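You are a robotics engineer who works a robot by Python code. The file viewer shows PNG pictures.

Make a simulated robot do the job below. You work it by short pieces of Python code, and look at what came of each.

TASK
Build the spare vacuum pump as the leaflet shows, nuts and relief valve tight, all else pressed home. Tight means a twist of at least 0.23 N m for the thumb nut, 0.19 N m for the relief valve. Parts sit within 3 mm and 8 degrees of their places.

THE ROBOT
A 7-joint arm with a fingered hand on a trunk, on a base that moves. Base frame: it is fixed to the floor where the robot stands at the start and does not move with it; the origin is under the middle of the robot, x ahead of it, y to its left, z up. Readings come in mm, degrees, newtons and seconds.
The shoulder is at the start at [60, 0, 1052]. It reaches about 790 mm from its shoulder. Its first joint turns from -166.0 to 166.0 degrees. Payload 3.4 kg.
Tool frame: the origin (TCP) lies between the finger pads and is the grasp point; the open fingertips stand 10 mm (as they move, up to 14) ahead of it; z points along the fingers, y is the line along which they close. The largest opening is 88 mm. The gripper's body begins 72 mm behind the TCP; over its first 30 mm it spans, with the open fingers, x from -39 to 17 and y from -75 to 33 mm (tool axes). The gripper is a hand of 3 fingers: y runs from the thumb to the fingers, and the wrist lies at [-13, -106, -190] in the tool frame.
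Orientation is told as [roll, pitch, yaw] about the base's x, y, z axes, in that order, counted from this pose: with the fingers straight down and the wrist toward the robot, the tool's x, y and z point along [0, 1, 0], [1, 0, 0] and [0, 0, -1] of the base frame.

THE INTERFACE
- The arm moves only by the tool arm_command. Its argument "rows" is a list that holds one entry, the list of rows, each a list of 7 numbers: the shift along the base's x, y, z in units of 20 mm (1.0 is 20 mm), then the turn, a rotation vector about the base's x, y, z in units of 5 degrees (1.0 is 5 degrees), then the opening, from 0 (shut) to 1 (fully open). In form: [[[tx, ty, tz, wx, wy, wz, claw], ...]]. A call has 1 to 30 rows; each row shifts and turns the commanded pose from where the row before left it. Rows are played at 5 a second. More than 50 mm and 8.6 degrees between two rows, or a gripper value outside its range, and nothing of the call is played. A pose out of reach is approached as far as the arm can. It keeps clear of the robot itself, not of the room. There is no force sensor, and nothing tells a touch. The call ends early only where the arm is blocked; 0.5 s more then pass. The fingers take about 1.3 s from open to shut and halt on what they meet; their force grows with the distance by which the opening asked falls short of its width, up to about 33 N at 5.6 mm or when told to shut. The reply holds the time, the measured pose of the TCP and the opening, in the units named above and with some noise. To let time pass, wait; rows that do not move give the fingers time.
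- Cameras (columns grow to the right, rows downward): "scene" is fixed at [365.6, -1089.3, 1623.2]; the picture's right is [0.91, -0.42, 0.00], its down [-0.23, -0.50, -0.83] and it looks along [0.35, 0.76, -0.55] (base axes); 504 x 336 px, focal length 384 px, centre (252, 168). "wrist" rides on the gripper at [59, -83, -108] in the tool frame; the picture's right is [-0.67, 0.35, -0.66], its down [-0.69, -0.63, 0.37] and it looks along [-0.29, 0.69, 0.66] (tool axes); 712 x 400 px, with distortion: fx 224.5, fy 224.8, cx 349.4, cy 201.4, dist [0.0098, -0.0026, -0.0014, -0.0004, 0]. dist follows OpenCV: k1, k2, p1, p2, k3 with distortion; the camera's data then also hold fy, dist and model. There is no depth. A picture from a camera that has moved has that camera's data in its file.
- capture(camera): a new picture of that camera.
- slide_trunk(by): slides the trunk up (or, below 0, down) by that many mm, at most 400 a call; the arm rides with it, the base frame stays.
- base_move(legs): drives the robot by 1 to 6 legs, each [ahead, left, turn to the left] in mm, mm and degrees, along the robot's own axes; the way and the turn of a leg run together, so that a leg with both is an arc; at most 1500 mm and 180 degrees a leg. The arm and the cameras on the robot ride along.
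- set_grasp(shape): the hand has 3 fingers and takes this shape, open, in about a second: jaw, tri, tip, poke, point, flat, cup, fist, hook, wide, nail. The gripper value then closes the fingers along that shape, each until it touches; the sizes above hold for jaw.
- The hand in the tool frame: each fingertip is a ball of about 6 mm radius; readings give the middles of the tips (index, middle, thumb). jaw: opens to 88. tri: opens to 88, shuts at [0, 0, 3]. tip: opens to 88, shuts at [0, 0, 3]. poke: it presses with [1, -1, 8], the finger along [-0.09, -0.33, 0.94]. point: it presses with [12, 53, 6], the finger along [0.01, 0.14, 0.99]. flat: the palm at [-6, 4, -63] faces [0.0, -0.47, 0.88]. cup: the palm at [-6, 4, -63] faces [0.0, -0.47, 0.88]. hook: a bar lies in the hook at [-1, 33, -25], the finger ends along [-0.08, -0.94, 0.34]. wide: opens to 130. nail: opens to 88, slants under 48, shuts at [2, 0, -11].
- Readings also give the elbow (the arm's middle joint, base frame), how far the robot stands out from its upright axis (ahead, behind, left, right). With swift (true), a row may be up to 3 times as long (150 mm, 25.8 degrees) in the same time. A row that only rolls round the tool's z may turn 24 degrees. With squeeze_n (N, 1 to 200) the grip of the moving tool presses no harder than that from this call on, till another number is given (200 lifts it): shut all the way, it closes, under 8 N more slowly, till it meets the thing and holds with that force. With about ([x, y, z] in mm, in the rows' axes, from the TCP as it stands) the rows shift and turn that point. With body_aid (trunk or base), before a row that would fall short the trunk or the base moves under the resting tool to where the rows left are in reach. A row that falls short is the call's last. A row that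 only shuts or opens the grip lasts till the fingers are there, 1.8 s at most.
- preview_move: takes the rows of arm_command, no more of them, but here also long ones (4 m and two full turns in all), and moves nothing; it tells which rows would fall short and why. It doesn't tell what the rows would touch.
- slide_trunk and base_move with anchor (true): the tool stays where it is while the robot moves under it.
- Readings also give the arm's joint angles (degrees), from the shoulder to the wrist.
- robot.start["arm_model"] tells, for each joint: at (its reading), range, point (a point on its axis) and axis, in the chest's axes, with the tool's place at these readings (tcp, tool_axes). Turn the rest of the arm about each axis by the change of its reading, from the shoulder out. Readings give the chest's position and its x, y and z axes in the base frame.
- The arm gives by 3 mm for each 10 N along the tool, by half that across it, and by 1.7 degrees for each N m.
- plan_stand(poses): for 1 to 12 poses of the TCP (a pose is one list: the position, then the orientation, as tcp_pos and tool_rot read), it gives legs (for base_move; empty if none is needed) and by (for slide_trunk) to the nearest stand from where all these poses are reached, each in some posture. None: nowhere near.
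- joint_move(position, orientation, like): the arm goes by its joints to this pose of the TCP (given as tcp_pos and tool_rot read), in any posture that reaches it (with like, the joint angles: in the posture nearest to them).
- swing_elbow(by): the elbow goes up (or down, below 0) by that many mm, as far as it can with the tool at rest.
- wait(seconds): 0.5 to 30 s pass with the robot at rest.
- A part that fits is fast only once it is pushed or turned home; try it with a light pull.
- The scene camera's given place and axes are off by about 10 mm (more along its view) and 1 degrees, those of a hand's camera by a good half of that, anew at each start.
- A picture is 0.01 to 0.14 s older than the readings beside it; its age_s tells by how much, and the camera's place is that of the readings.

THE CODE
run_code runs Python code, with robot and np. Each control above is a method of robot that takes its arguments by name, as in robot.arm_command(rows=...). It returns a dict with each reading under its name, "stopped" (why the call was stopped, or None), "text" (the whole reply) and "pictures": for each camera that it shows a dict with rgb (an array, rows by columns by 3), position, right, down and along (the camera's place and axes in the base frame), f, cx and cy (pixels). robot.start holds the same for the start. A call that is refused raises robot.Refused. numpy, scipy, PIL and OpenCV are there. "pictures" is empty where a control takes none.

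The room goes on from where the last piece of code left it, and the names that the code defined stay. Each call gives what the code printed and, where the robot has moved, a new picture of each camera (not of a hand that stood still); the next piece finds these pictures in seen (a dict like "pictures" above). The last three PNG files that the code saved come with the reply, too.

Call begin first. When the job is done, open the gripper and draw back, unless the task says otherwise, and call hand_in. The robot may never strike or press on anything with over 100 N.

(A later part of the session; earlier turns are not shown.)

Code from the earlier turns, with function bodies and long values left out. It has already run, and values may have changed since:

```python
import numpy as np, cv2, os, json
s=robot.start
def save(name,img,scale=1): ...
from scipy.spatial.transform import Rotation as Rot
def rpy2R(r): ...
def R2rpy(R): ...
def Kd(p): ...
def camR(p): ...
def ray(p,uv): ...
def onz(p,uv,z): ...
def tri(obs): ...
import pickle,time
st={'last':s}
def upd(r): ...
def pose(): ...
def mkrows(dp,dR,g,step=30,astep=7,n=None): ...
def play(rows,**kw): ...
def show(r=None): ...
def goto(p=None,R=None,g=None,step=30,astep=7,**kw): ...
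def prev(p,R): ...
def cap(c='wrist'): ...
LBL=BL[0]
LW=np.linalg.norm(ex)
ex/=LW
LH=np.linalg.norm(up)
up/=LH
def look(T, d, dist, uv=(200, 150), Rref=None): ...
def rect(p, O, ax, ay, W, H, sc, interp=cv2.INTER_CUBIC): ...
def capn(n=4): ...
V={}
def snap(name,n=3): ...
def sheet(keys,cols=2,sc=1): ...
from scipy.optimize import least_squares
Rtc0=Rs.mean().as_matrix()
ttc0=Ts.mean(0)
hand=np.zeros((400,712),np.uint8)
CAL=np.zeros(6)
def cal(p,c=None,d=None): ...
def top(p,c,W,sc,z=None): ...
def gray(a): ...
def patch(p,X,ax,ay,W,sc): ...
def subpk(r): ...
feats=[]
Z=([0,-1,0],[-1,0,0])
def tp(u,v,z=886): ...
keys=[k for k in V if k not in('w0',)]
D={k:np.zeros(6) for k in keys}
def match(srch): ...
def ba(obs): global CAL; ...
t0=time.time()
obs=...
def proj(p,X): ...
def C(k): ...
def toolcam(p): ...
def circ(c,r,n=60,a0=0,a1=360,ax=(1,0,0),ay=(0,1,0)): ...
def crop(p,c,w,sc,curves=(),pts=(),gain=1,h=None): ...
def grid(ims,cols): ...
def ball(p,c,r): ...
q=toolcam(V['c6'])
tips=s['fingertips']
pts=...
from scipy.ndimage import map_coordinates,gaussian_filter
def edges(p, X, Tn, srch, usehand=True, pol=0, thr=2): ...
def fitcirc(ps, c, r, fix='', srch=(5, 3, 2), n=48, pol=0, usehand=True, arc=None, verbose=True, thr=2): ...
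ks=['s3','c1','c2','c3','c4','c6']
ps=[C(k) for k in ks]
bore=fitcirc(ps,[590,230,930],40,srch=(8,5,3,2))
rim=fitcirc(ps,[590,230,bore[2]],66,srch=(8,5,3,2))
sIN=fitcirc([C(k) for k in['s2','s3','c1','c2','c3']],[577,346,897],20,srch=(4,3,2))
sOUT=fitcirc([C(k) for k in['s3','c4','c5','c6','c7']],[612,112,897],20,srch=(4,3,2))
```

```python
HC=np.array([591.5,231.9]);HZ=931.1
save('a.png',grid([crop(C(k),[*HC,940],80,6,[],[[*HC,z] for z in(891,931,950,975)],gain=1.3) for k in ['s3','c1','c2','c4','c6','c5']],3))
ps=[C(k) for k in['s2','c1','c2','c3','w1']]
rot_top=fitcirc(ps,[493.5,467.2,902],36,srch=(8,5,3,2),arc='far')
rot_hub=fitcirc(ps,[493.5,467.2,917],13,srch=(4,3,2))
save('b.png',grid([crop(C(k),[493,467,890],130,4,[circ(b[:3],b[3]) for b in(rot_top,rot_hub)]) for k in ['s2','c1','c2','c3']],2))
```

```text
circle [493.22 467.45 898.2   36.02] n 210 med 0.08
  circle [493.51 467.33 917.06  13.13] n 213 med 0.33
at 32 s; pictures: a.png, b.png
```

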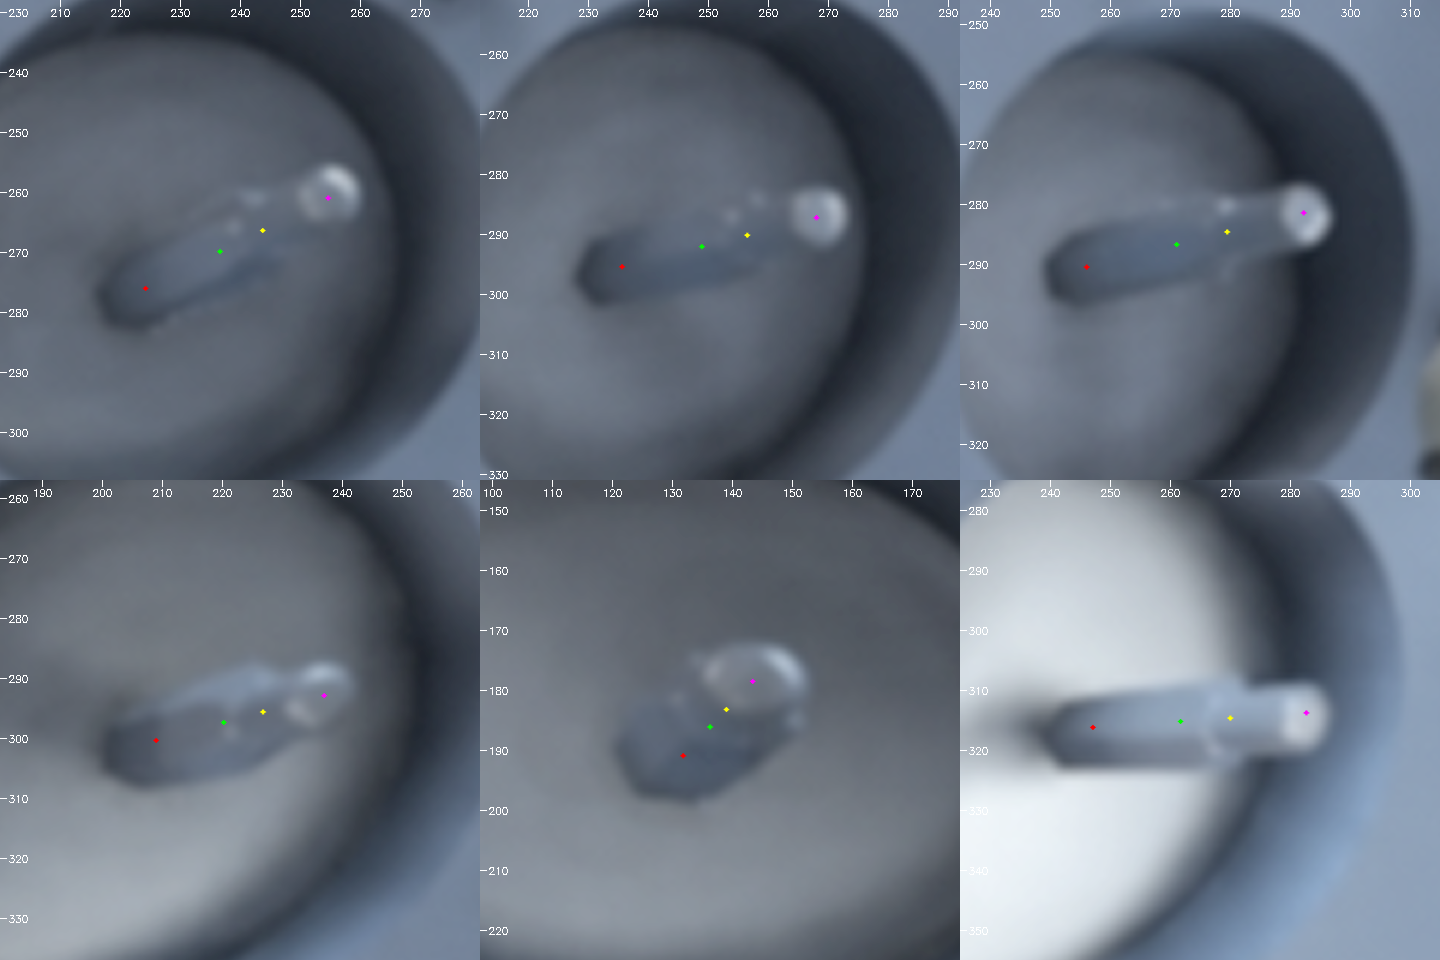

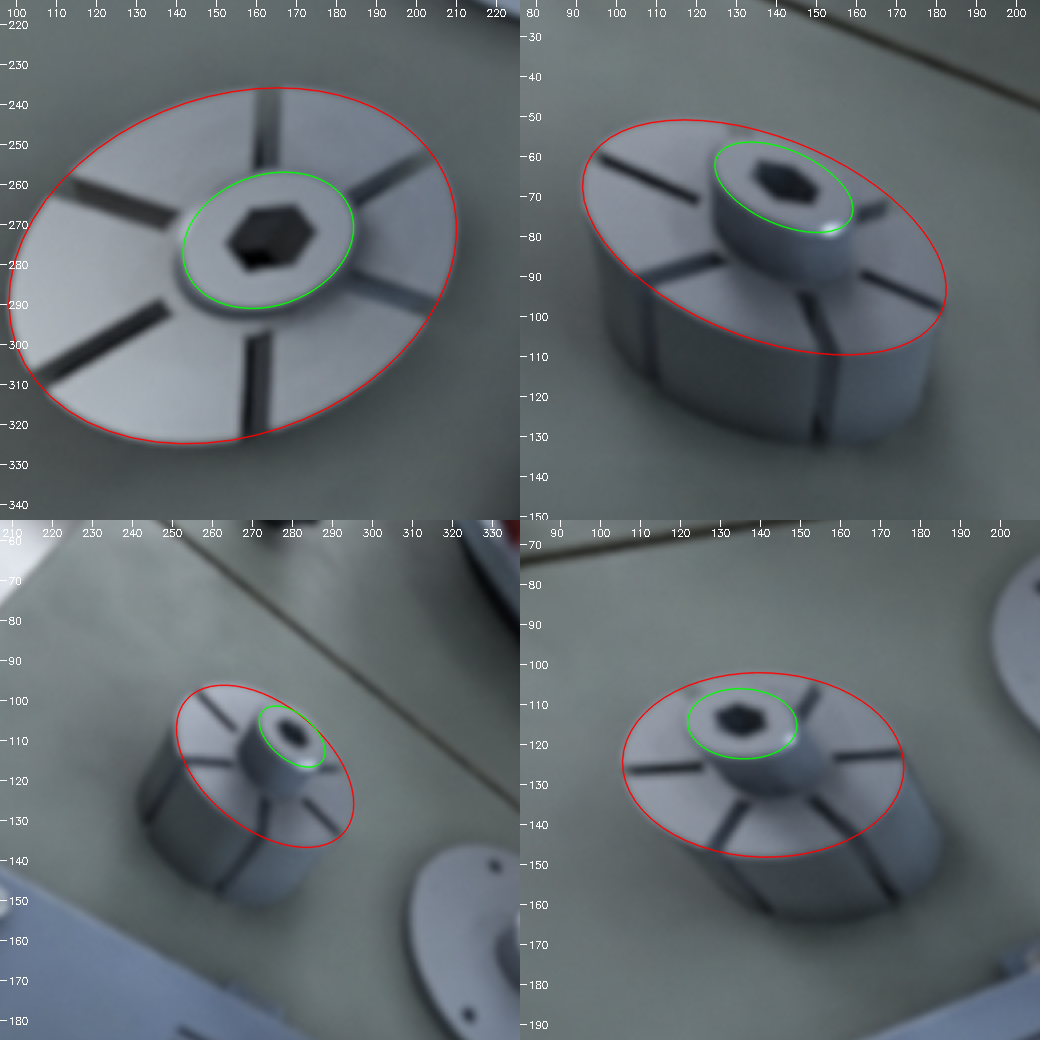

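```python
tc=toolcam(V['c3']);ttc=tc['position'];Rtc=camR(tc);print(ttc)
def look(T,d,dist,uv=(200,150),Rref=None):
    Rref=rpy2R([0,0,8]) if Rref is None else (rpy2R(Rref) if np.ndim(Rref)==1 else Rref)
    v=np.array([(uv[0]-349.4)/224.5,(uv[1]-201.4)/224.8,1]);v/=np.linalg.norm(v)
    d=np.array(d,float);d/=np.linalg.norm(d);vw=Rref@Rtc@v
    ax=np.cross(vw,d);a=np.arctan2(np.linalg.norm(ax),vw@d)
    R=Rot.from_rotvec(ax/np.linalg.norm(ax)*a).as_matrix()@Rref
    return np.array(T)-d*dist-R@ttc,R
show(goto([600,50,1060],[0,0,8]))
for n,yaw in[('h1',8),('h2',50)]:
    R=rpy2R([0,0,yaw]);p=np.array([*HC,1110])-R@ttc;print(p)
    goto(p+[0,0,40],R);show(goto(p,R));snap(n,6)
def topv(p,c,W,sc,gain=1,curves=(),norm=False):
    c=np.array(c,float);im=rect(p,c+np.array([W/2,W/2,0]),[0,-1,0],[-1,0,0],W,W,sc)
    if norm:
        f=im.astype(float);lo,hi=np.percentile(f,[.5,99.5]);im=np.clip((f-lo)/(hi-lo)*255,0,255).astype(np.uint8)
    if gain!=1: im=(255*(im/255.)**(1/gain)).astype(np.uint8)
    cols=[(255,0,0),(0,255,0),(255,255,0),(255,0,255),(0,255,255),(255,128,0)]
    o=p['position']
    for i,cv in enumerate(curves):
        cv=np.array(cv,float);cv=o+(cv-o)*((c[2]-o[2])/(cv[:,2]-o[2]))[:,None]
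        q=(np.c_[c[1]+W/2-cv[:,1],c[0]+W/2-cv[:,0]]*sc*16).astype(np.int32);cv2.polylines(im,[q],False,cols[i%6],1,cv2.LINE_AA,4)
    stp=5 if sc>=8 else (10 if sc>=3.5 else 20)
    for y in range(int((c[1]-W/2)//stp+1)*stp,int(c[1]+W/2),stp):
        u=int((c[1]+W/2-y)*sc);cv2.line(im,(u,0),(u,6),(255,255,0),1);cv2.putText(im,str(y),(u-10,16),0,.33,(255,255,0),1)
    for x in range(int((c[0]-W/2)//stp+1)*stp,int(c[0]+W/2),stp):
        u=int((c[0]+W/2-x)*sc);cv2.line(im,(0,u),(6,u),(255,255,0),1);cv2.putText(im,str(x),(8,u+4),0,.33,(255,255,0),1)
    return im
save('a.png',grid([topv(C(k),[*HC,z],30,16,norm=True) for k,z in[('h1',950),('h2',950),('c6',950),('c6',891),('c4',891)]]+[topv(C('s2'),[493.3,467.4,917.5],80,6)],3))
```

```text
[  66.76  -89.4  -115.86]
t 33.6 tcp [599.0, 52.7, 1060.6] rot [-0.2, -0.1, 7.9] w 87.6 j [25.0, 4.4, -7.6, 102.9, 28.4, 43.8, -48.1] stop None
[689.32 178.23 994.14]
t 36.2 tcp [688.3, 177.3, 994.1] rot [0.1, 0.3, 8.5] w 87.6 j [10.0, 20.9, -1.7, 93.9, 15.5, 30.0, -22.8] stop None
[700.11 257.47 994.14]
t 39.2 tcp [700.0, 258.8, 993.1] rot [0.0, 0.0, 50.2] w 87.6 j [17.1, 33.3, 12.2, 76.3, 28.2, 49.6, -64.9] stop None
at 39 s; pictures: scene, wrist, a.png
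```

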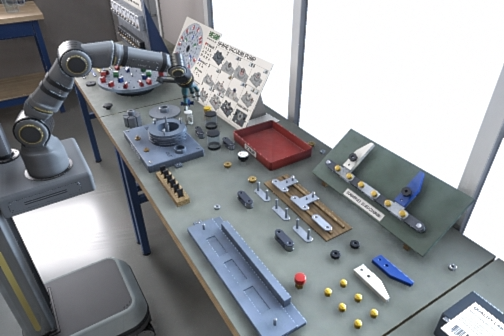

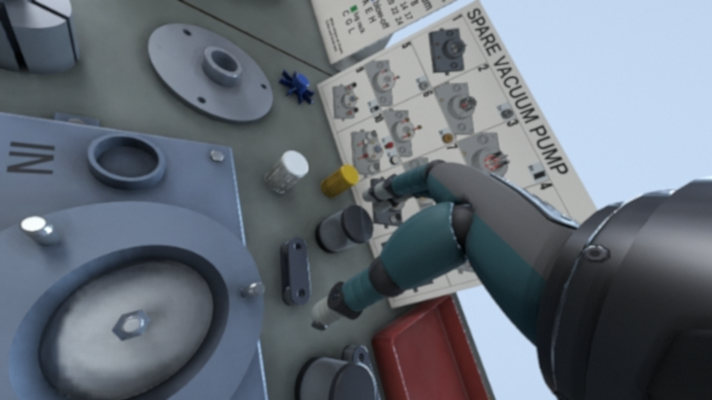

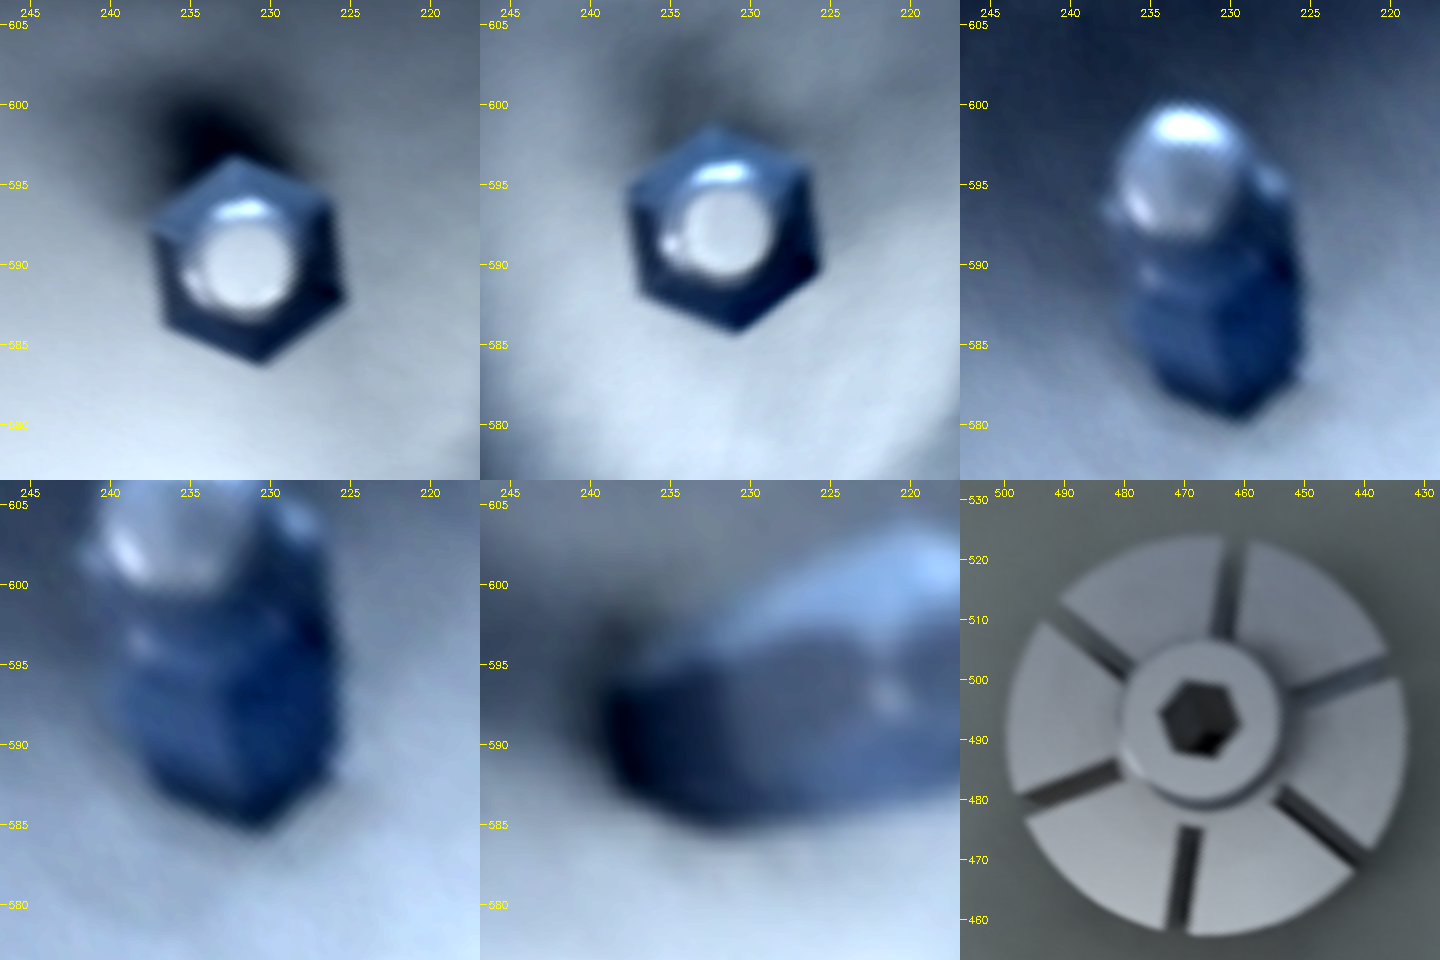

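```python
ps=[cap() for _ in range(6)]
for p in ps:print(p['position'],p['along'],p['age_s'],p['rgb'][200:205,100,0])
for i in range(4):
    r=upd(robot.wait(seconds=.5));p=cap();print(r['tcp_pos'],r['tool_rot'],p['position'],r['joint angles'],r['chest position'])
for k in['h1','h2']:
    print(k);fitcirc([C(k)],bore[:3],bore[3],fix='zr');fitcirc([C(k)],rim[:3],rim[3],fix='zr')
```

```text
[ 601.9  232.4 1102.9] [ 0.66  0.35 -0.66] 0.055 [ 78  79  83  95 107]
[ 601.9  232.4 1102.9] [ 0.66  0.35 -0.66] 0.055 [ 83  83  88 102 115]
[ 601.9  232.4 1102.9] [ 0.66  0.35 -0.66] 0.055 [ 78  78  84  97 108]
[ 601.9  232.4 1102.9] [ 0.66  0.35 -0.66] 0.055 [ 77  78  84  96 108]
[ 601.9  232.4 1102.9] [ 0.66  0.35 -0.66] 0.055 [ 81  81  86  99 111]
[ 601.9  232.4 1102.9] [ 0.66  0.35 -0.66] 0.055 [69 68 72 84 94]
[700.0, 258.8, 993.2] [0.0, 0.0, 50.2] [ 601.9  232.4 1103. ] [17.1, 33.3, 12.2, 76.3, 28.2, 49.6, -64.9] [108.4, 166.6, 1052.5]
[700.0, 258.8, 993.2] [0.0, 0.0, 50.2] [ 601.9  232.4 1102.9] [17.1, 33.3, 12.2, 76.3, 28.2, 49.6, -64.9] [108.4, 166.6, 1052.5]
[700.0, 258.8, 993.2] [0.0, 0.0, 50.2] [ 601.9  232.4 1102.9] [17.1, 33.3, 12.2, 76.3, 28.2, 49.6, -64.9] [108.4, 166.6, 1052.5]
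[700.0, 258.8, 993.2] [0.0, 0.0, 50.2] [ 601.9  232.4 1102.9] [17.1, 33.3, 12.2, 76.3, 28.2, 49.6, -64.9] [108.4, 166.6, 1052.5]
h1
  circle [594.96 232.16 930.84  41.69] n 38 med 0.26
  circle [590.02 231.41 931.19  69.88] n 24 med 0.1
h2
  circle [596.97 232.48 930.84  41.69] n 36 med 0.2
  circle [592.13 231.73 931.19  69.88] n 22 med 0.07
at 41 s; pictures: scene, wrist
```

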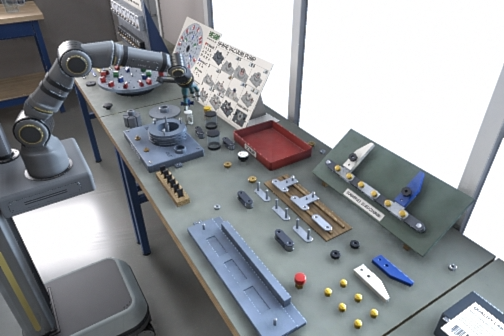

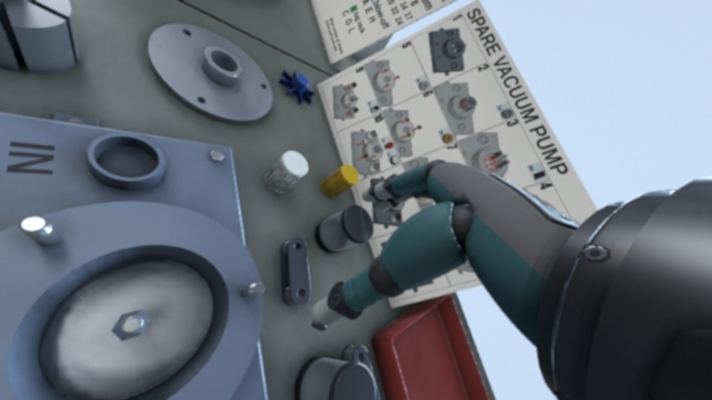

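```python
def loc(p,model,srch=(4,2),usehand=True,verbose=False,sp=.7,sa=.1):
    # refine camera pose of a calibrated picture against model curves [(X,U,T,pol)], returns corrected picture and the correction
    d=np.zeros(6);Z6=np.zeros(6)
    for sr in srch:
        q=cal(p,Z6,d);E=[]
        for X,U,T,pol in model:
            e,n,ok,b=edges(q,X,(U,T),sr,usehand,pol,2.5);E.append((X[ok],e[ok],n[ok]))
        X,e,n=[np.concatenate(a) for a in zip(*E)]
        def res(d):
            r=((proj(cal(p,Z6,d),X)-e)*n).sum(1)
            r=np.sign(r)*np.sqrt(np.log1p((r/.3)**2))*.6
            return np.r_[r,d/np.array([sp]*3+[sa]*3)]
        o=least_squares(res,d);d=o.x
    r=((proj(cal(p,Z6,d),X)-e)*n).sum(1)
    if verbose:print('  loc',d,'n',len(X),'inl',int((abs(r)<.5).sum()),'med',round(float(np.median(abs(r))),2))
    q=cal(p,Z6,d);q['d']=d
    return q
def mcirc(c,r,n=60,pol=0,a0=0,a1=360):
    t=np.radians(np.linspace(a0,a1,n,endpoint=False));U=np.c_[np.cos(t),np.sin(t),0*t]
    return (np.array(c,float)+r*U,U,np.c_[-np.sin(t),np.cos(t),0*t],pol)
M0=[mcirc(bore[:3],bore[3],60),mcirc(rim[:3],rim[3],80)]
def toolpose(q):
    R=camR(q)@Rtc.T;return q['position']-R@ttc,R
def rel(dp=(0,0,0),rv=(0,0,0),g=None,step=30,astep=7,n=None,**kw):
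    if g is not None:st['g']=g
    return play(mkrows(dp,Rot.from_rotvec(rv,degrees=True).as_matrix(),st['g'],step,astep,n),**kw)
rel([-40,-30,10]);acc=np.zeros(3)
for dp in [(0,0,0),(1,0,0),(1,0,0),(-1,0,0),(0,1,0),(0,1,0),(0,-2,0),(0,0,-5),(0,0,-5),(0,0,10),(-.5,0,0),(-.5,0,0)]:
    r=rel(dp);acc+=dp;p=cal(cap());q=loc(p,M0)
    print(acc,'read',np.array(r['tcp_pos'])-acc,'cam',toolpose(p)[0]-acc,'vis',toolpose(q)[0]-acc,r['tool_rot'],r['time'])
```

```text
[0. 0. 0.] read [ 659.6  228.3 1004. ] cam [ 658.75  227.84 1003.2 ] vis [ 658.96  227.88 1003.67] [-0.1, -0.1, 50.2] 42.5
[1. 0. 0.] read [ 660.1  228.7 1003.6] cam [ 660.44  227.35 1003.43] vis [ 659.63  227.55 1003.36] [0.0, 0.0, 50.2] 43.1
[2. 0. 0.] read [ 658.6  228.  1004. ] cam [ 660.88  226.16 1004.14] vis [ 659.3   227.35 1003.84] [0.0, 0.0, 50.2] 43.6
[1. 0. 0.] read [ 659.7  228.  1004.1] cam [ 661.97  226.16 1004.23] vis [ 660.44  227.34 1003.95] [0.0, 0.0, 50.2] 43.8
[1. 1. 0.] read [ 659.6  227.8 1003.2] cam [ 658.98  227.39 1003.84] vis [ 659.33  227.06 1003.85] [-0.1, 0.0, 50.2] 44.3
[1. 2. 0.] read [ 659.6  227.3 1003.7] cam [ 660.56  227.88 1002.84] vis [ 659.53  227.41 1003.53] [-0.1, 0.0, 50.2] 44.8
[1. 0. 0.] read [ 659.5  228.5 1003.5] cam [ 660.    228.83 1002.76] vis [ 659.73  228.86 1003.3 ] [0.0, 0.0, 50.2] 45.4
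[ 1.  0. -5.] read [ 660.2  228.4 1004. ] cam [ 659.43  229.8  1003.25] vis [ 659.21  228.04 1004.26] [0.0, 0.0, 50.2] 45.9
[  1.   0. -10.] read [ 660.   229.  1004.8] cam [ 660.96  228.24 1002.42] vis [ 659.78  228.1  1003.45] [0.0, 0.0, 50.2] 46.7
[1. 0. 0.] read [ 660.3  228.2 1003.9] cam [ 660.71  228.08 1004.01] vis [ 659.73  228.56 1003.64] [-0.1, -0.1, 50.2] 47.3
[0.5 0.  0. ] read [ 660.9  228.2 1004. ] cam [ 661.3   228.1  1004.11] vis [ 660.28  228.53 1003.87] [-0.1, 0.0, 50.2] 47.6
[0. 0. 0.] read [ 660.9  227.7 1003.7] cam [ 659.92  228.35 1003.17] vis [ 660.03  228.14 1003.76] [0.0, 0.0, 50.2] 48.2
at 48 s; pictures: scene, wrist
```

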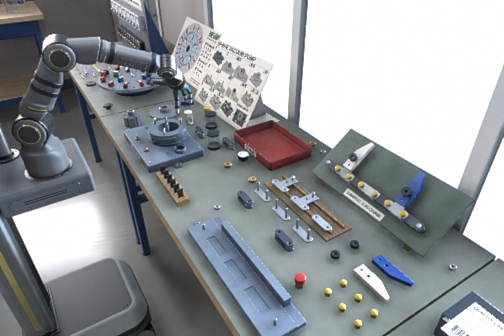

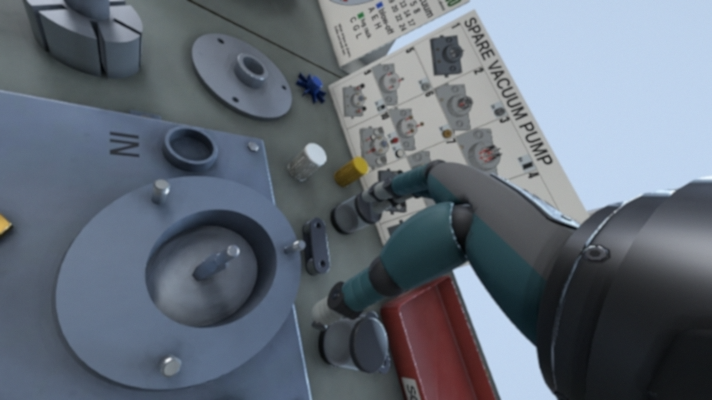

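```python
def fuse(p):
    q=dict(p);P,R=p['P'],p['R']
    pos=P+R@ttc0;Cc=R@Rtc0
    dv=Rot.from_matrix(Rot.from_matrix(camR(p)).as_matrix()@Cc.T).as_rotvec()
    q['position']=pos*.8+.2*p['position'];q['right'],q['down'],q['along']=(Rot.from_rotvec(dv*.25).as_matrix()@Cc).T
    return q
ttc0=np.array([59.,-83,-108.5])
print(np.mean([v['R'].T@(v['position']-v['P']) for v in V.values() if 'P' in v],0))
ttc0=np.mean([v['R'].T@(v['position']-v['P']) for v in V.values() if 'P' in v],0)
for k in V:
    if 'P' in V[k]:V[k]=fuse(V[k])
def snap(name=None,n=3):
    p=capn(n);P,R=pose();p['P']=P;p['R']=R;p['tips']=st['last']['fingertips'];p['w']=st['last']['grip_width'];p=fuse(p)
    if name:V[name]=p
    return cal(p)
seq=[('d1',[610,290,1020],[0,0,95]),('d2',[560,300,1020],[0,0,110]),('d3',[640,260,1020],[20,0,60]),('d4',[660,220,1020],[0,-20,20]),('d5',[590,190,1020],[0,20,8]),('d6',[610,160,1010],[0,0,-45]),('d7',[570,150,1020],[0,0,-85]),('d8',[620,140,1020],[-20,0,-30])]
for n,p,r in seq:
    t=prev(p,r)
    if 'every row' not in t: print(n,t[:200]);continue
    show(goto(p,r));snap(n)
save('a.png',sheet(['d%d'%i for i in range(1,9)]))
```

```text
[  58.85  -82.59 -109.17]
t 50.1 tcp [609.1, 288.9, 1020.0] rot [-0.1, 0.1, 95.1] w 87.6 j [22.4, 30.5, 22.4, 77.2, 26.6, 75.7, -97.0] stop None
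t 51.2 tcp [559.9, 300.9, 1021.5] rot [0.3, -0.4, 109.9] w 87.6 j [23.6, 25.9, 25.8, 84.4, 25.9, 81.2, -107.3] stop None
t 53.5 tcp [640.9, 259.4, 1020.1] rot [20.1, 0.3, 59.8] w 87.6 j [23.0, 36.6, 15.5, 69.5, 33.1, 75.3, -64.3] stop None
t 55.7 tcp [657.4, 221.6, 1018.0] rot [-0.3, -20.1, 20.2] w 87.6 j [33.5, 7.5, 23.1, 117.3, 84.7, 17.2, -100.0] stop None
t 57.5 tcp [591.6, 188.8, 1019.6] rot [0.0, 20.0, 7.9] w 87.6 j [15.9, 11.8, 8.5, 96.7, 0.7, 54.8, -8.2] stop None
t 59.9 tcp [609.1, 160.7, 1010.5] rot [0.0, 0.2, -44.9] w 87.6 j [1.5, 7.4, 1.7, 108.7, -40.8, 47.5, 76.9] stop None
t 61.5 tcp [570.5, 150.3, 1020.8] rot [0.0, 0.1, -84.8] w 87.6 j [-3.6, 12.7, 0.4, 100.1, -38.1, 76.0, 109.1] stop None
t 63.8 tcp [621.1, 139.7, 1018.8] rot [-20.3, 0.0, -30.1] w 87.6 j [1.0, 14.1, 2.9, 99.9, -47.1, 55.9, 56.9] stop None
at 64 s; pictures: scene, wrist, a.png
```

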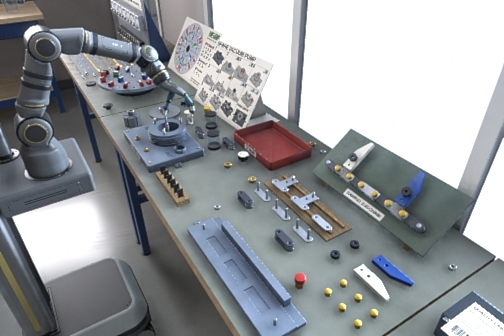

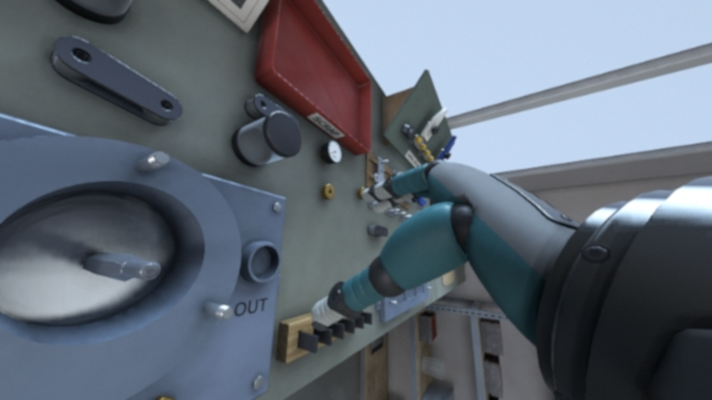

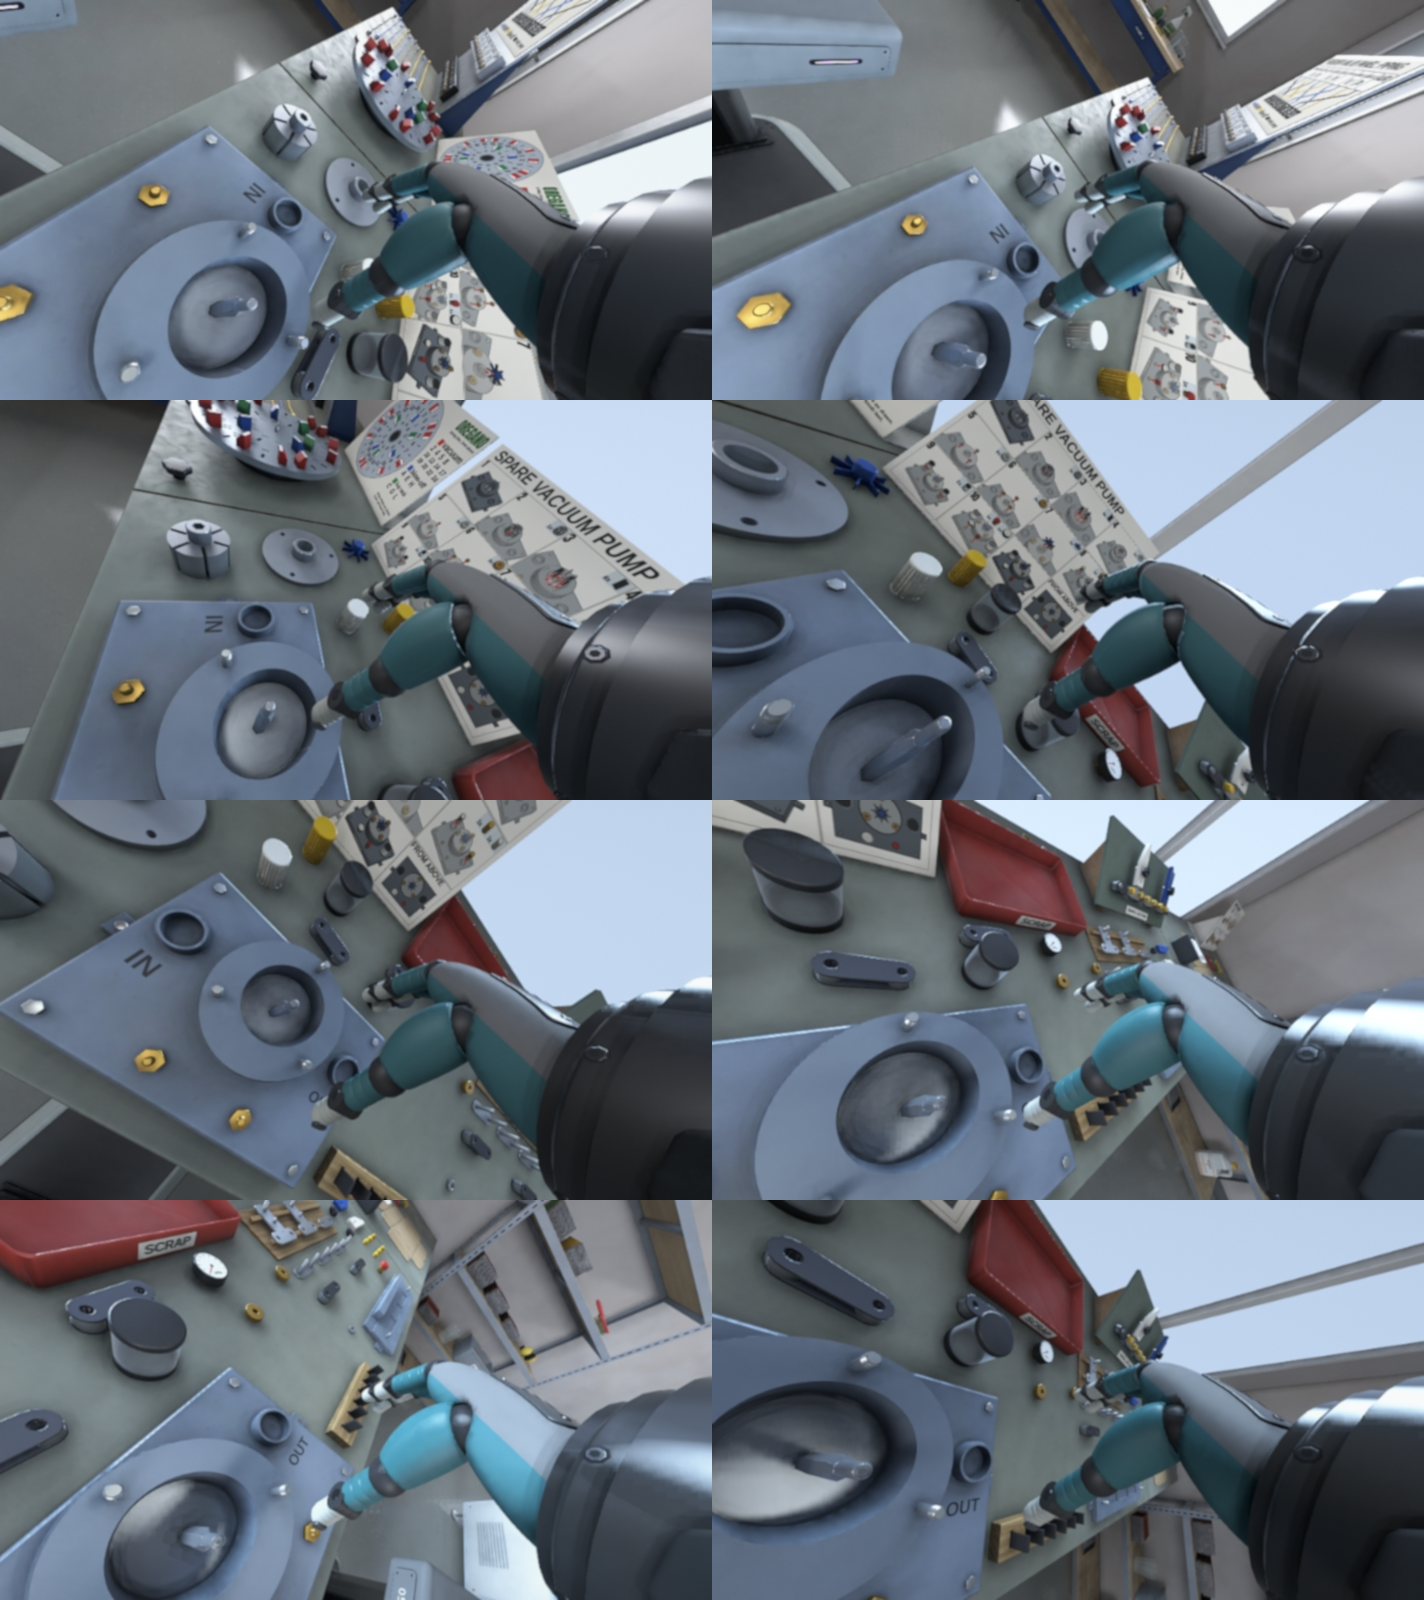

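```python
keys=[k for k in V if k not in('w0',)]
for k in keys:D[k]=np.zeros(6)
cover=fitcirc([C(k) for k in['s1','s2','s3','c1','c3','h2','d3']],[643,513.7,862.8],70,srch=(6,3,2),arc='far')
circs=[bore.copy(),rim.copy(),rot_top.copy(),cover.copy()];carc=[None,None,'far','far']
def getE():
    E=[]
    for k in keys:
        p=C(k)
        for ci,x in enumerate(circs):
            dist=np.linalg.norm(x[:3]-p['position'])
            if dist>420 or (x[:3]-p['position'])@p['along']<60:continue
            t=np.linspace(0,2*np.pi,36,endpoint=False)
            if carc[ci]=='far':
                v=x[:2]-p['position'][:2];t=np.arctan2(v[1],v[0])+np.linspace(-1.65,1.65,20)
            U=np.c_[np.cos(t),np.sin(t),0*t];Tt=np.c_[-np.sin(t),np.cos(t),0*t]
            e,n,ok,b=edges(p,x[:3]+x[3]*U,(U,Tt),3,True,0,3)
            if ok.sum()>8:E.append((k,ci,U[ok],e[ok],n[ok]))
    return E
def ba2(obs,E):
    global CAL
    ids=sorted({o[0] for o in obs});ix={i:j for j,i in enumerate(ids)};nk=len(keys)
    byk={k:([ix[o[0]] for o in obs if o[1]==k],np.array([o[2] for o in obs if o[1]==k])) for k in keys}
    Ek={k:[e for e in E if e[0]==k] for k in keys}
    sg=np.array([[.4]*3+[.05]*3 if 'P' in V[k] else [.9]*3+[.08]*3 for k in keys])
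    def rv(k,c,d,X,cs):
        p=cal(V[k],c,d);I,uv=byk[k];r=[]
        if len(I):r.append(((proj(p,X[I])-uv)/0.25).ravel())
        for _,ci,U,e,n in Ek[k]:r.append(((proj(p,cs[ci,:3]+cs[ci,3]*U)-e)*n).sum(1)/.45)
        return np.concatenate(r) if r else np.zeros(0)
    c=CAL.copy();d=np.array([D[k] for k in keys]);X=np.array([feats[i][0] for i in ids]);cs=np.array(circs)
    N=6+6*nk+X.size+cs.size;oX=6+6*nk;oC=oX+X.size
    for it in range(8):
        H=np.zeros((N,N));g=np.zeros(N);allr=[]
        for j,k in enumerate(keys):
            r=rv(k,c,d[j],X,cs)
            if not len(r):continue
            J=np.zeros((len(r),N));h=1e-3;I=byk[k][0]
            for a in range(6):
                e=np.eye(6)[a]*h;J[:,a]=(rv(k,c+e,d[j],X,cs)-r)/h;J[:,6+6*j+a]=(rv(k,c,d[j]+e,X,cs)-r)/h
            for a in range(3):
                dr=(rv(k,c,d[j],X+np.eye(3)[a]*h,cs)-r)/h
                for m,i in enumerate(I):J[2*m:2*m+2,oX+3*i+a]=dr[2*m:2*m+2]
            for a in range(cs.size):J[:,oC+a]=(rv(k,c,d[j],X,cs+np.eye(cs.size)[a].reshape(cs.shape)*h)-r)/h
            w=1/(1+r*r);H+=J.T@(J*w[:,None]);g+=J.T@(w*r);allr.append(r)
        pr=np.r_[1/np.array([8,8,12,.7,.7,.7])**2,1/sg.ravel()**2,np.full(N-oX,1e-6)]
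        H+=np.diag(pr);g[:oX]+=pr[:oX]*np.r_[c,d.ravel()]
        dx=-np.linalg.solve(H,g);c+=dx[:6];d+=dx[6:oX].reshape(-1,6);X+=dx[oX:oC].reshape(-1,3);cs+=dx[oC:].reshape(cs.shape)
    CAL=c
    for j,k in enumerate(keys):D[k]=d[j].copy()
    for i in ids:feats[i][0]=X[ix[i]].copy()
    for i in range(len(circs)):circs[i]=cs[i].copy()
    print('med',np.median(abs(np.concatenate(allr))),'CAL',CAL,'sd',np.sqrt(np.diag(np.linalg.inv(H)))[:6]);print(cs,d.std(0))
feats[1][0]=np.array([566.5,113.,886]);feats[9][0]=onz(C('c7'),(49,286),888)
t0=time.time()
for sr in(6,4):ba2(match(sr),getE())
print(time.time()-t0)
for k in keys:print(k,D[k])
tc=toolcam(V['c3']);ttc=tc['position'];Rtc=camR(tc);print(ttc)
```

```text
circle [642.92 515.77 862.2   70.21] n 300 med 0.31
med 0.2158803027932663 CAL [-6.16 -2.57 -9.84 -0.8  -0.3   0.4 ] sd [0.37 0.24 0.35 0.03 0.04 0.03]
[[595.93 232.69 926.77  41.89]
 [591.01 232.04 926.96  70.17]
 [492.76 468.27 894.69  35.98]
 [642.6  516.21 859.25  70.06]] [0.55 0.25 0.36 0.03 0.03 0.03]
med 0.20653284675686567 CAL [-6.18 -2.54 -9.84 -0.8  -0.3   0.4 ] sd [0.37 0.24 0.35 0.03 0.03 0.03]
[[595.9  232.69 926.76  41.9 ]
 [590.99 232.04 926.92  70.18]
 [492.71 468.24 894.73  35.98]
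 [642.57 516.18 859.26  70.05]] [0.56 0.25 0.37 0.03 0.03 0.03]
21.440420866012573
s1 [-0.16  0.13 -0.15  0.02  0.04 -0.01]
s2 [ 0.19  0.05  0.11 -0.01 -0.04 -0.  ]
s3 [-0.4  -0.01 -0.58 -0.02  0.03  0.01]
c1 [-0.29  0.08 -0.09 -0.02  0.02 -0.02]
c2 [ 0.3  -0.03  0.27 -0.   -0.03  0.05]
c3 [ 0.36 -0.39  0.98  0.03 -0.02 -0.02]
c4 [ 0.11  0.14 -0.46  0.02  0.03  0.04]
c5 [-0.54 -0.19  0.05  0.    0.03  0.04]
c6 [ 0.24 -0.5   0.06 -0.02 -0.01 -0.02]
c7 [ 0.23 -0.02  0.21 -0.01 -0.03 -0.01]
c8 [-0.13 -0.05 -0.14 -0.01  0.02  0.  ]
w1 [ 0.79  0.3  -0.23  0.01 -0.04 -0.02]
w2 [-2.08 -0.31  0.29 -0.09  0.01  0.04]
w3 [-0.18 -0.19  0.7  -0.09 -0.02  0.08]
w4 [-0.55  0.38  0.29  0.01  0.02  0.01]
h1 [ 1.17  0.4  -0.26  0.02 -0.03 -0.06]
h2 [-0.22 -0.27  0.13  0.07  0.   -0.06]
d1 [ 0.11  0.26 -0.09  0.01 -0.   -0.02]
d2 [ 0.02 -0.23 -0.39 -0.01 -0.03 -0.02]
d3 [-0.38  0.15 -0.21 -0.02  0.05 -0.03]
d4 [ 0.08  0.31  0.11  0.   -0.03  0.06]
d5 [-0.24  0.09  0.71  0.02  0.02  0.02]
d6 [-0.2  -0.16 -0.09  0.   -0.    0.03]
d7 [ 0.18 -0.23 -0.41 -0.01 -0.01 -0.02]
d8 [-0.04  0.4   0.04  0.01  0.   -0.01]
[  67.54  -89.98 -112.55]
at 64 s; pictures: none, as the robot has not moved
```

```python
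bore,rim,rot_top,cover=[c.copy() for c in circs]
HC=rim[:2].copy();HZ=926.9;TZ=rot_top[2]-40
M0=[mcirc(bore[:3],bore[3],60),mcirc(rim[:3],rim[3],80)]
HD=7.6
def pf(a,b,z=0): # pump frame: a toward the back, b to the left
    h=np.radians(HD);return np.array([HC[0]+a*np.cos(h)-b*np.sin(h),HC[1]+a*np.sin(h)+b*np.cos(h),z])
ks=['s3','c1','c2','c3','c4','c6','h1','h2','d1','d3','d5','d6','d7']
studs=[]
for a in(0,120,240):
    c=pf(57*np.cos(np.radians(a)),57*np.sin(np.radians(a)),950)
    x=fitcirc([C(k) for k in ks],c,3.8,srch=(6,4,2),n=16,arc='far');studs.append(x);print(np.linalg.norm(x[:2]-HC),np.degrees(np.arctan2(x[1]-HC[1],x[0]-HC[0])))
shaft=fitcirc([C(k) for k in ks],[*HC,971],3.8,srch=(4,2),n=16,arc='far')
q=toolcam(V['c3'])
save('a.png',grid([crop(toolcam(V[k]),(350,255),110,6,[ball(q,t,6) for t in tips],[[0,0,0]],h=170) for k in('c3','d6')],2))
save('b.png',grid([crop(C(k),[*HC,945],170,3,[circ(x[:3],x[3]) for x in studs+[shaft]]) for k in('c1','d3','d5','d6','c4','d1')],3))
```

```text
circle [648.96 239.69 951.93   3.31] n 174 med 0.18
58.46510763725795 7.522900025808247
  circle [556.14 278.   952.38   3.41] n 141 med 0.31
57.68810133905061 127.17218815535486
  circle [568.85 178.9  952.49   3.41] n 158 med 0.24
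57.56338790370142 -112.62837876763402
  circle [590.94 231.9  972.18   3.51] n 187 med 0.28
at 64 s; pictures: a.png, b.png
```

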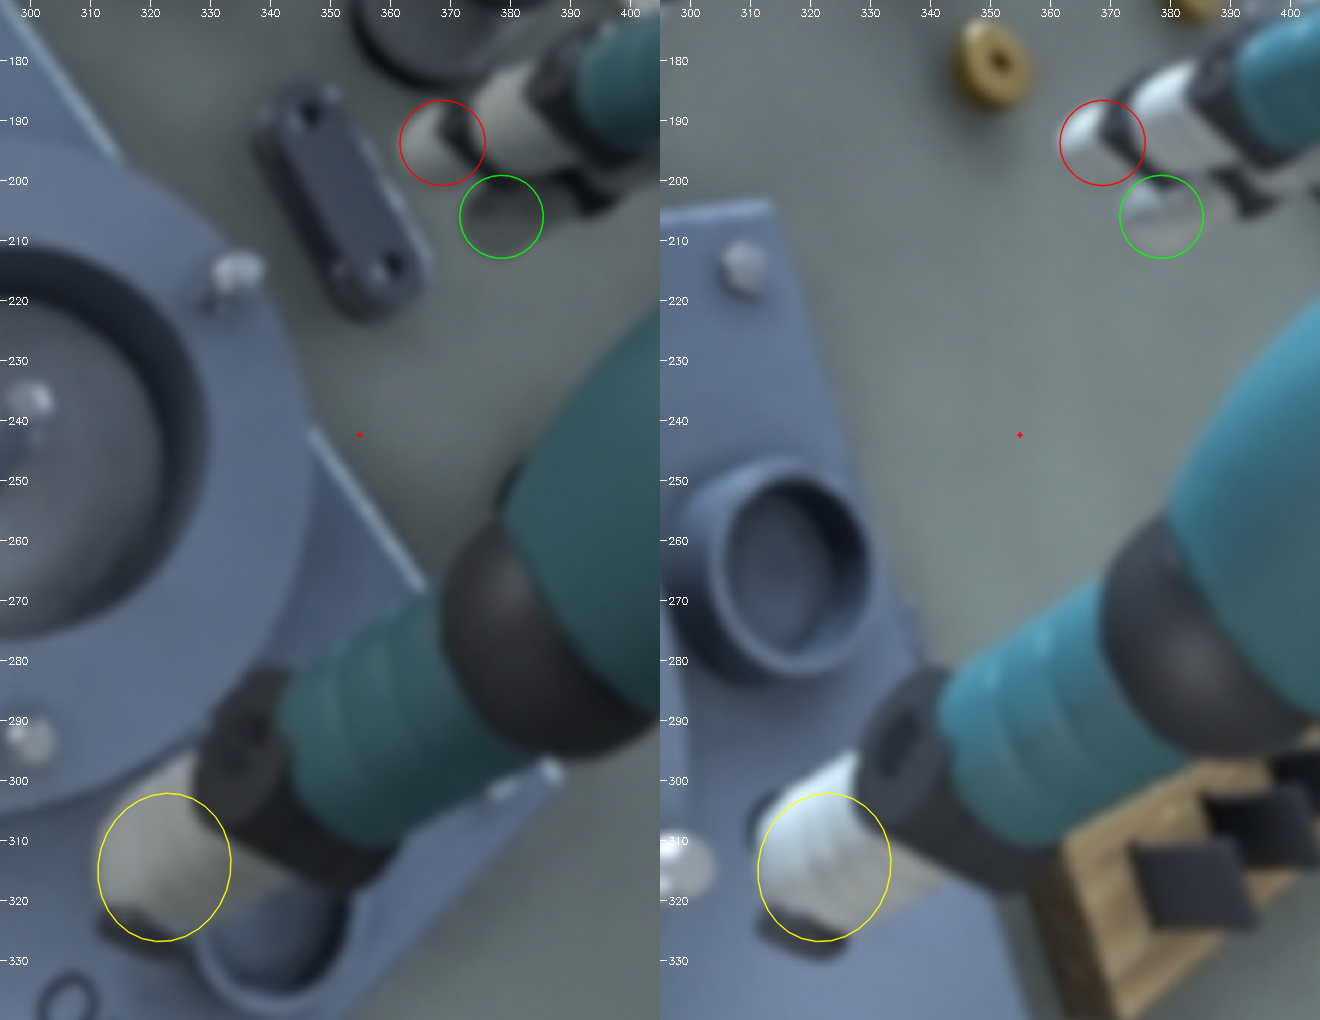

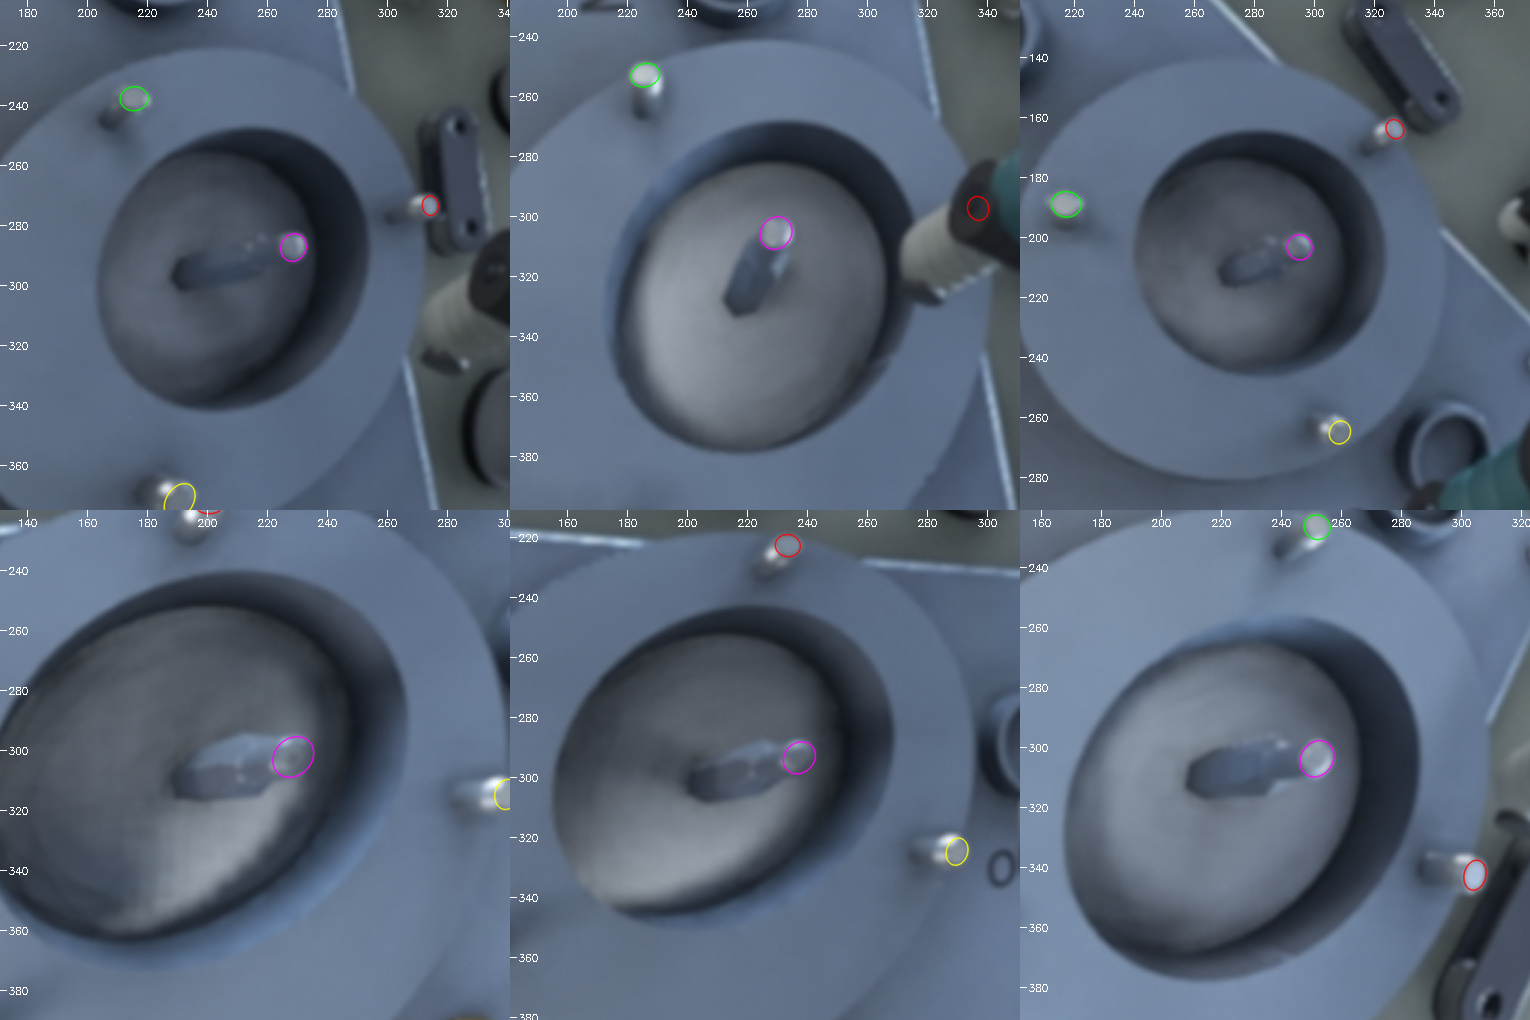

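```python
HD=7.45;HC=np.array([591.0,232.0])
def ringprof(p,c,rs,n=720):
    t=np.radians(np.arange(n)*360/n)
    X=np.array(c)[None,None]+np.array(rs)[:,None,None]*np.stack([np.cos(t),np.sin(t),0*t],-1)[None]
    uv=proj(p,X);return map_coordinates(gray(p['rgb']),[uv[...,1],uv[...,0]],order=1).mean(0)
def slotang(p,c,rs=np.arange(24,34.)):
    f=ringprof(p,c,rs);from scipy.ndimage import gaussian_filter1d as g1,median_filter
    d=median_filter(f,61,mode='wrap')-f;d=np.clip(d,0,None)
    z=(d*np.exp(6j*np.radians(np.arange(720)/2))).sum();return np.degrees(np.angle(z))/6
print([round(slotang(C(k),rot_top[:3]),1) for k in('s2','w1')])
def gotoX(p,R=None,g=None,tol=.9,**kw):
    r=goto(p,R,g,**kw)
    P,Rc=pose()
    Rt=Rc if R is None else (rpy2R(R) if np.ndim(R)==1 else R)
    if not r['stopped'] and 8>np.linalg.norm(P-p) and (np.linalg.norm(P-p)>tol or np.degrees(Rot.from_matrix(Rt@Rc.T).magnitude())>.15): r=goto(p,R,**kw)
    return r
show(goto([560,300,1060],[0,0,15]))
R=rpy2R([0,0,21.5]);pg=np.array([*rot_top[:2],908])-R@[-1.5,0,0]
show(gotoX(pg+[0,0,100],R,.6))
show(gotoX(pg+[0,0,35],R));p=snap('r1')
print(st['last']['fingertips'])
x=fitcirc([p],rot_top[:3],36,fix='zr',arc='far',usehand=False);print(slotang(p,x[:3]))
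save('a.png',crop(p,x[:3],220,4,[circ(x[:3],36),circ(x[:3]+[0,0,20],13)]))
```

```text
[np.float64(-8.9), np.float64(-9.0)]
t 66.0 tcp [559.4, 299.1, 1060.5] rot [0.3, -0.4, 14.9] w 87.6 j [-3.6, -7.9, 4.1, 116.3, 0.5, 34.1, 0.6] stop None
t 68.6 tcp [490.4, 471.2, 1008.3] rot [-0.1, 0.3, 21.7] w 53.1 j [-13.3, 2.7, 25.7, 114.9, -30.5, 32.2, 46.5] stop None
t 70.4 tcp [491.6, 470.2, 944.3] rot [0.1, -0.1, 21.8] w 53.1 j [-17.1, 9.5, 22.5, 120.6, -50.1, 23.7, 66.5] stop None
[[4.6, 31.7, 3.6], [-9.2, 31.5, 2.8], [0.4, -33.1, 2.9]]
  circle [492.08 468.38 894.73  36.  ] n 42 med 0.06
-9.2285390912456
at 70 s; pictures: scene, wrist, a.png
```

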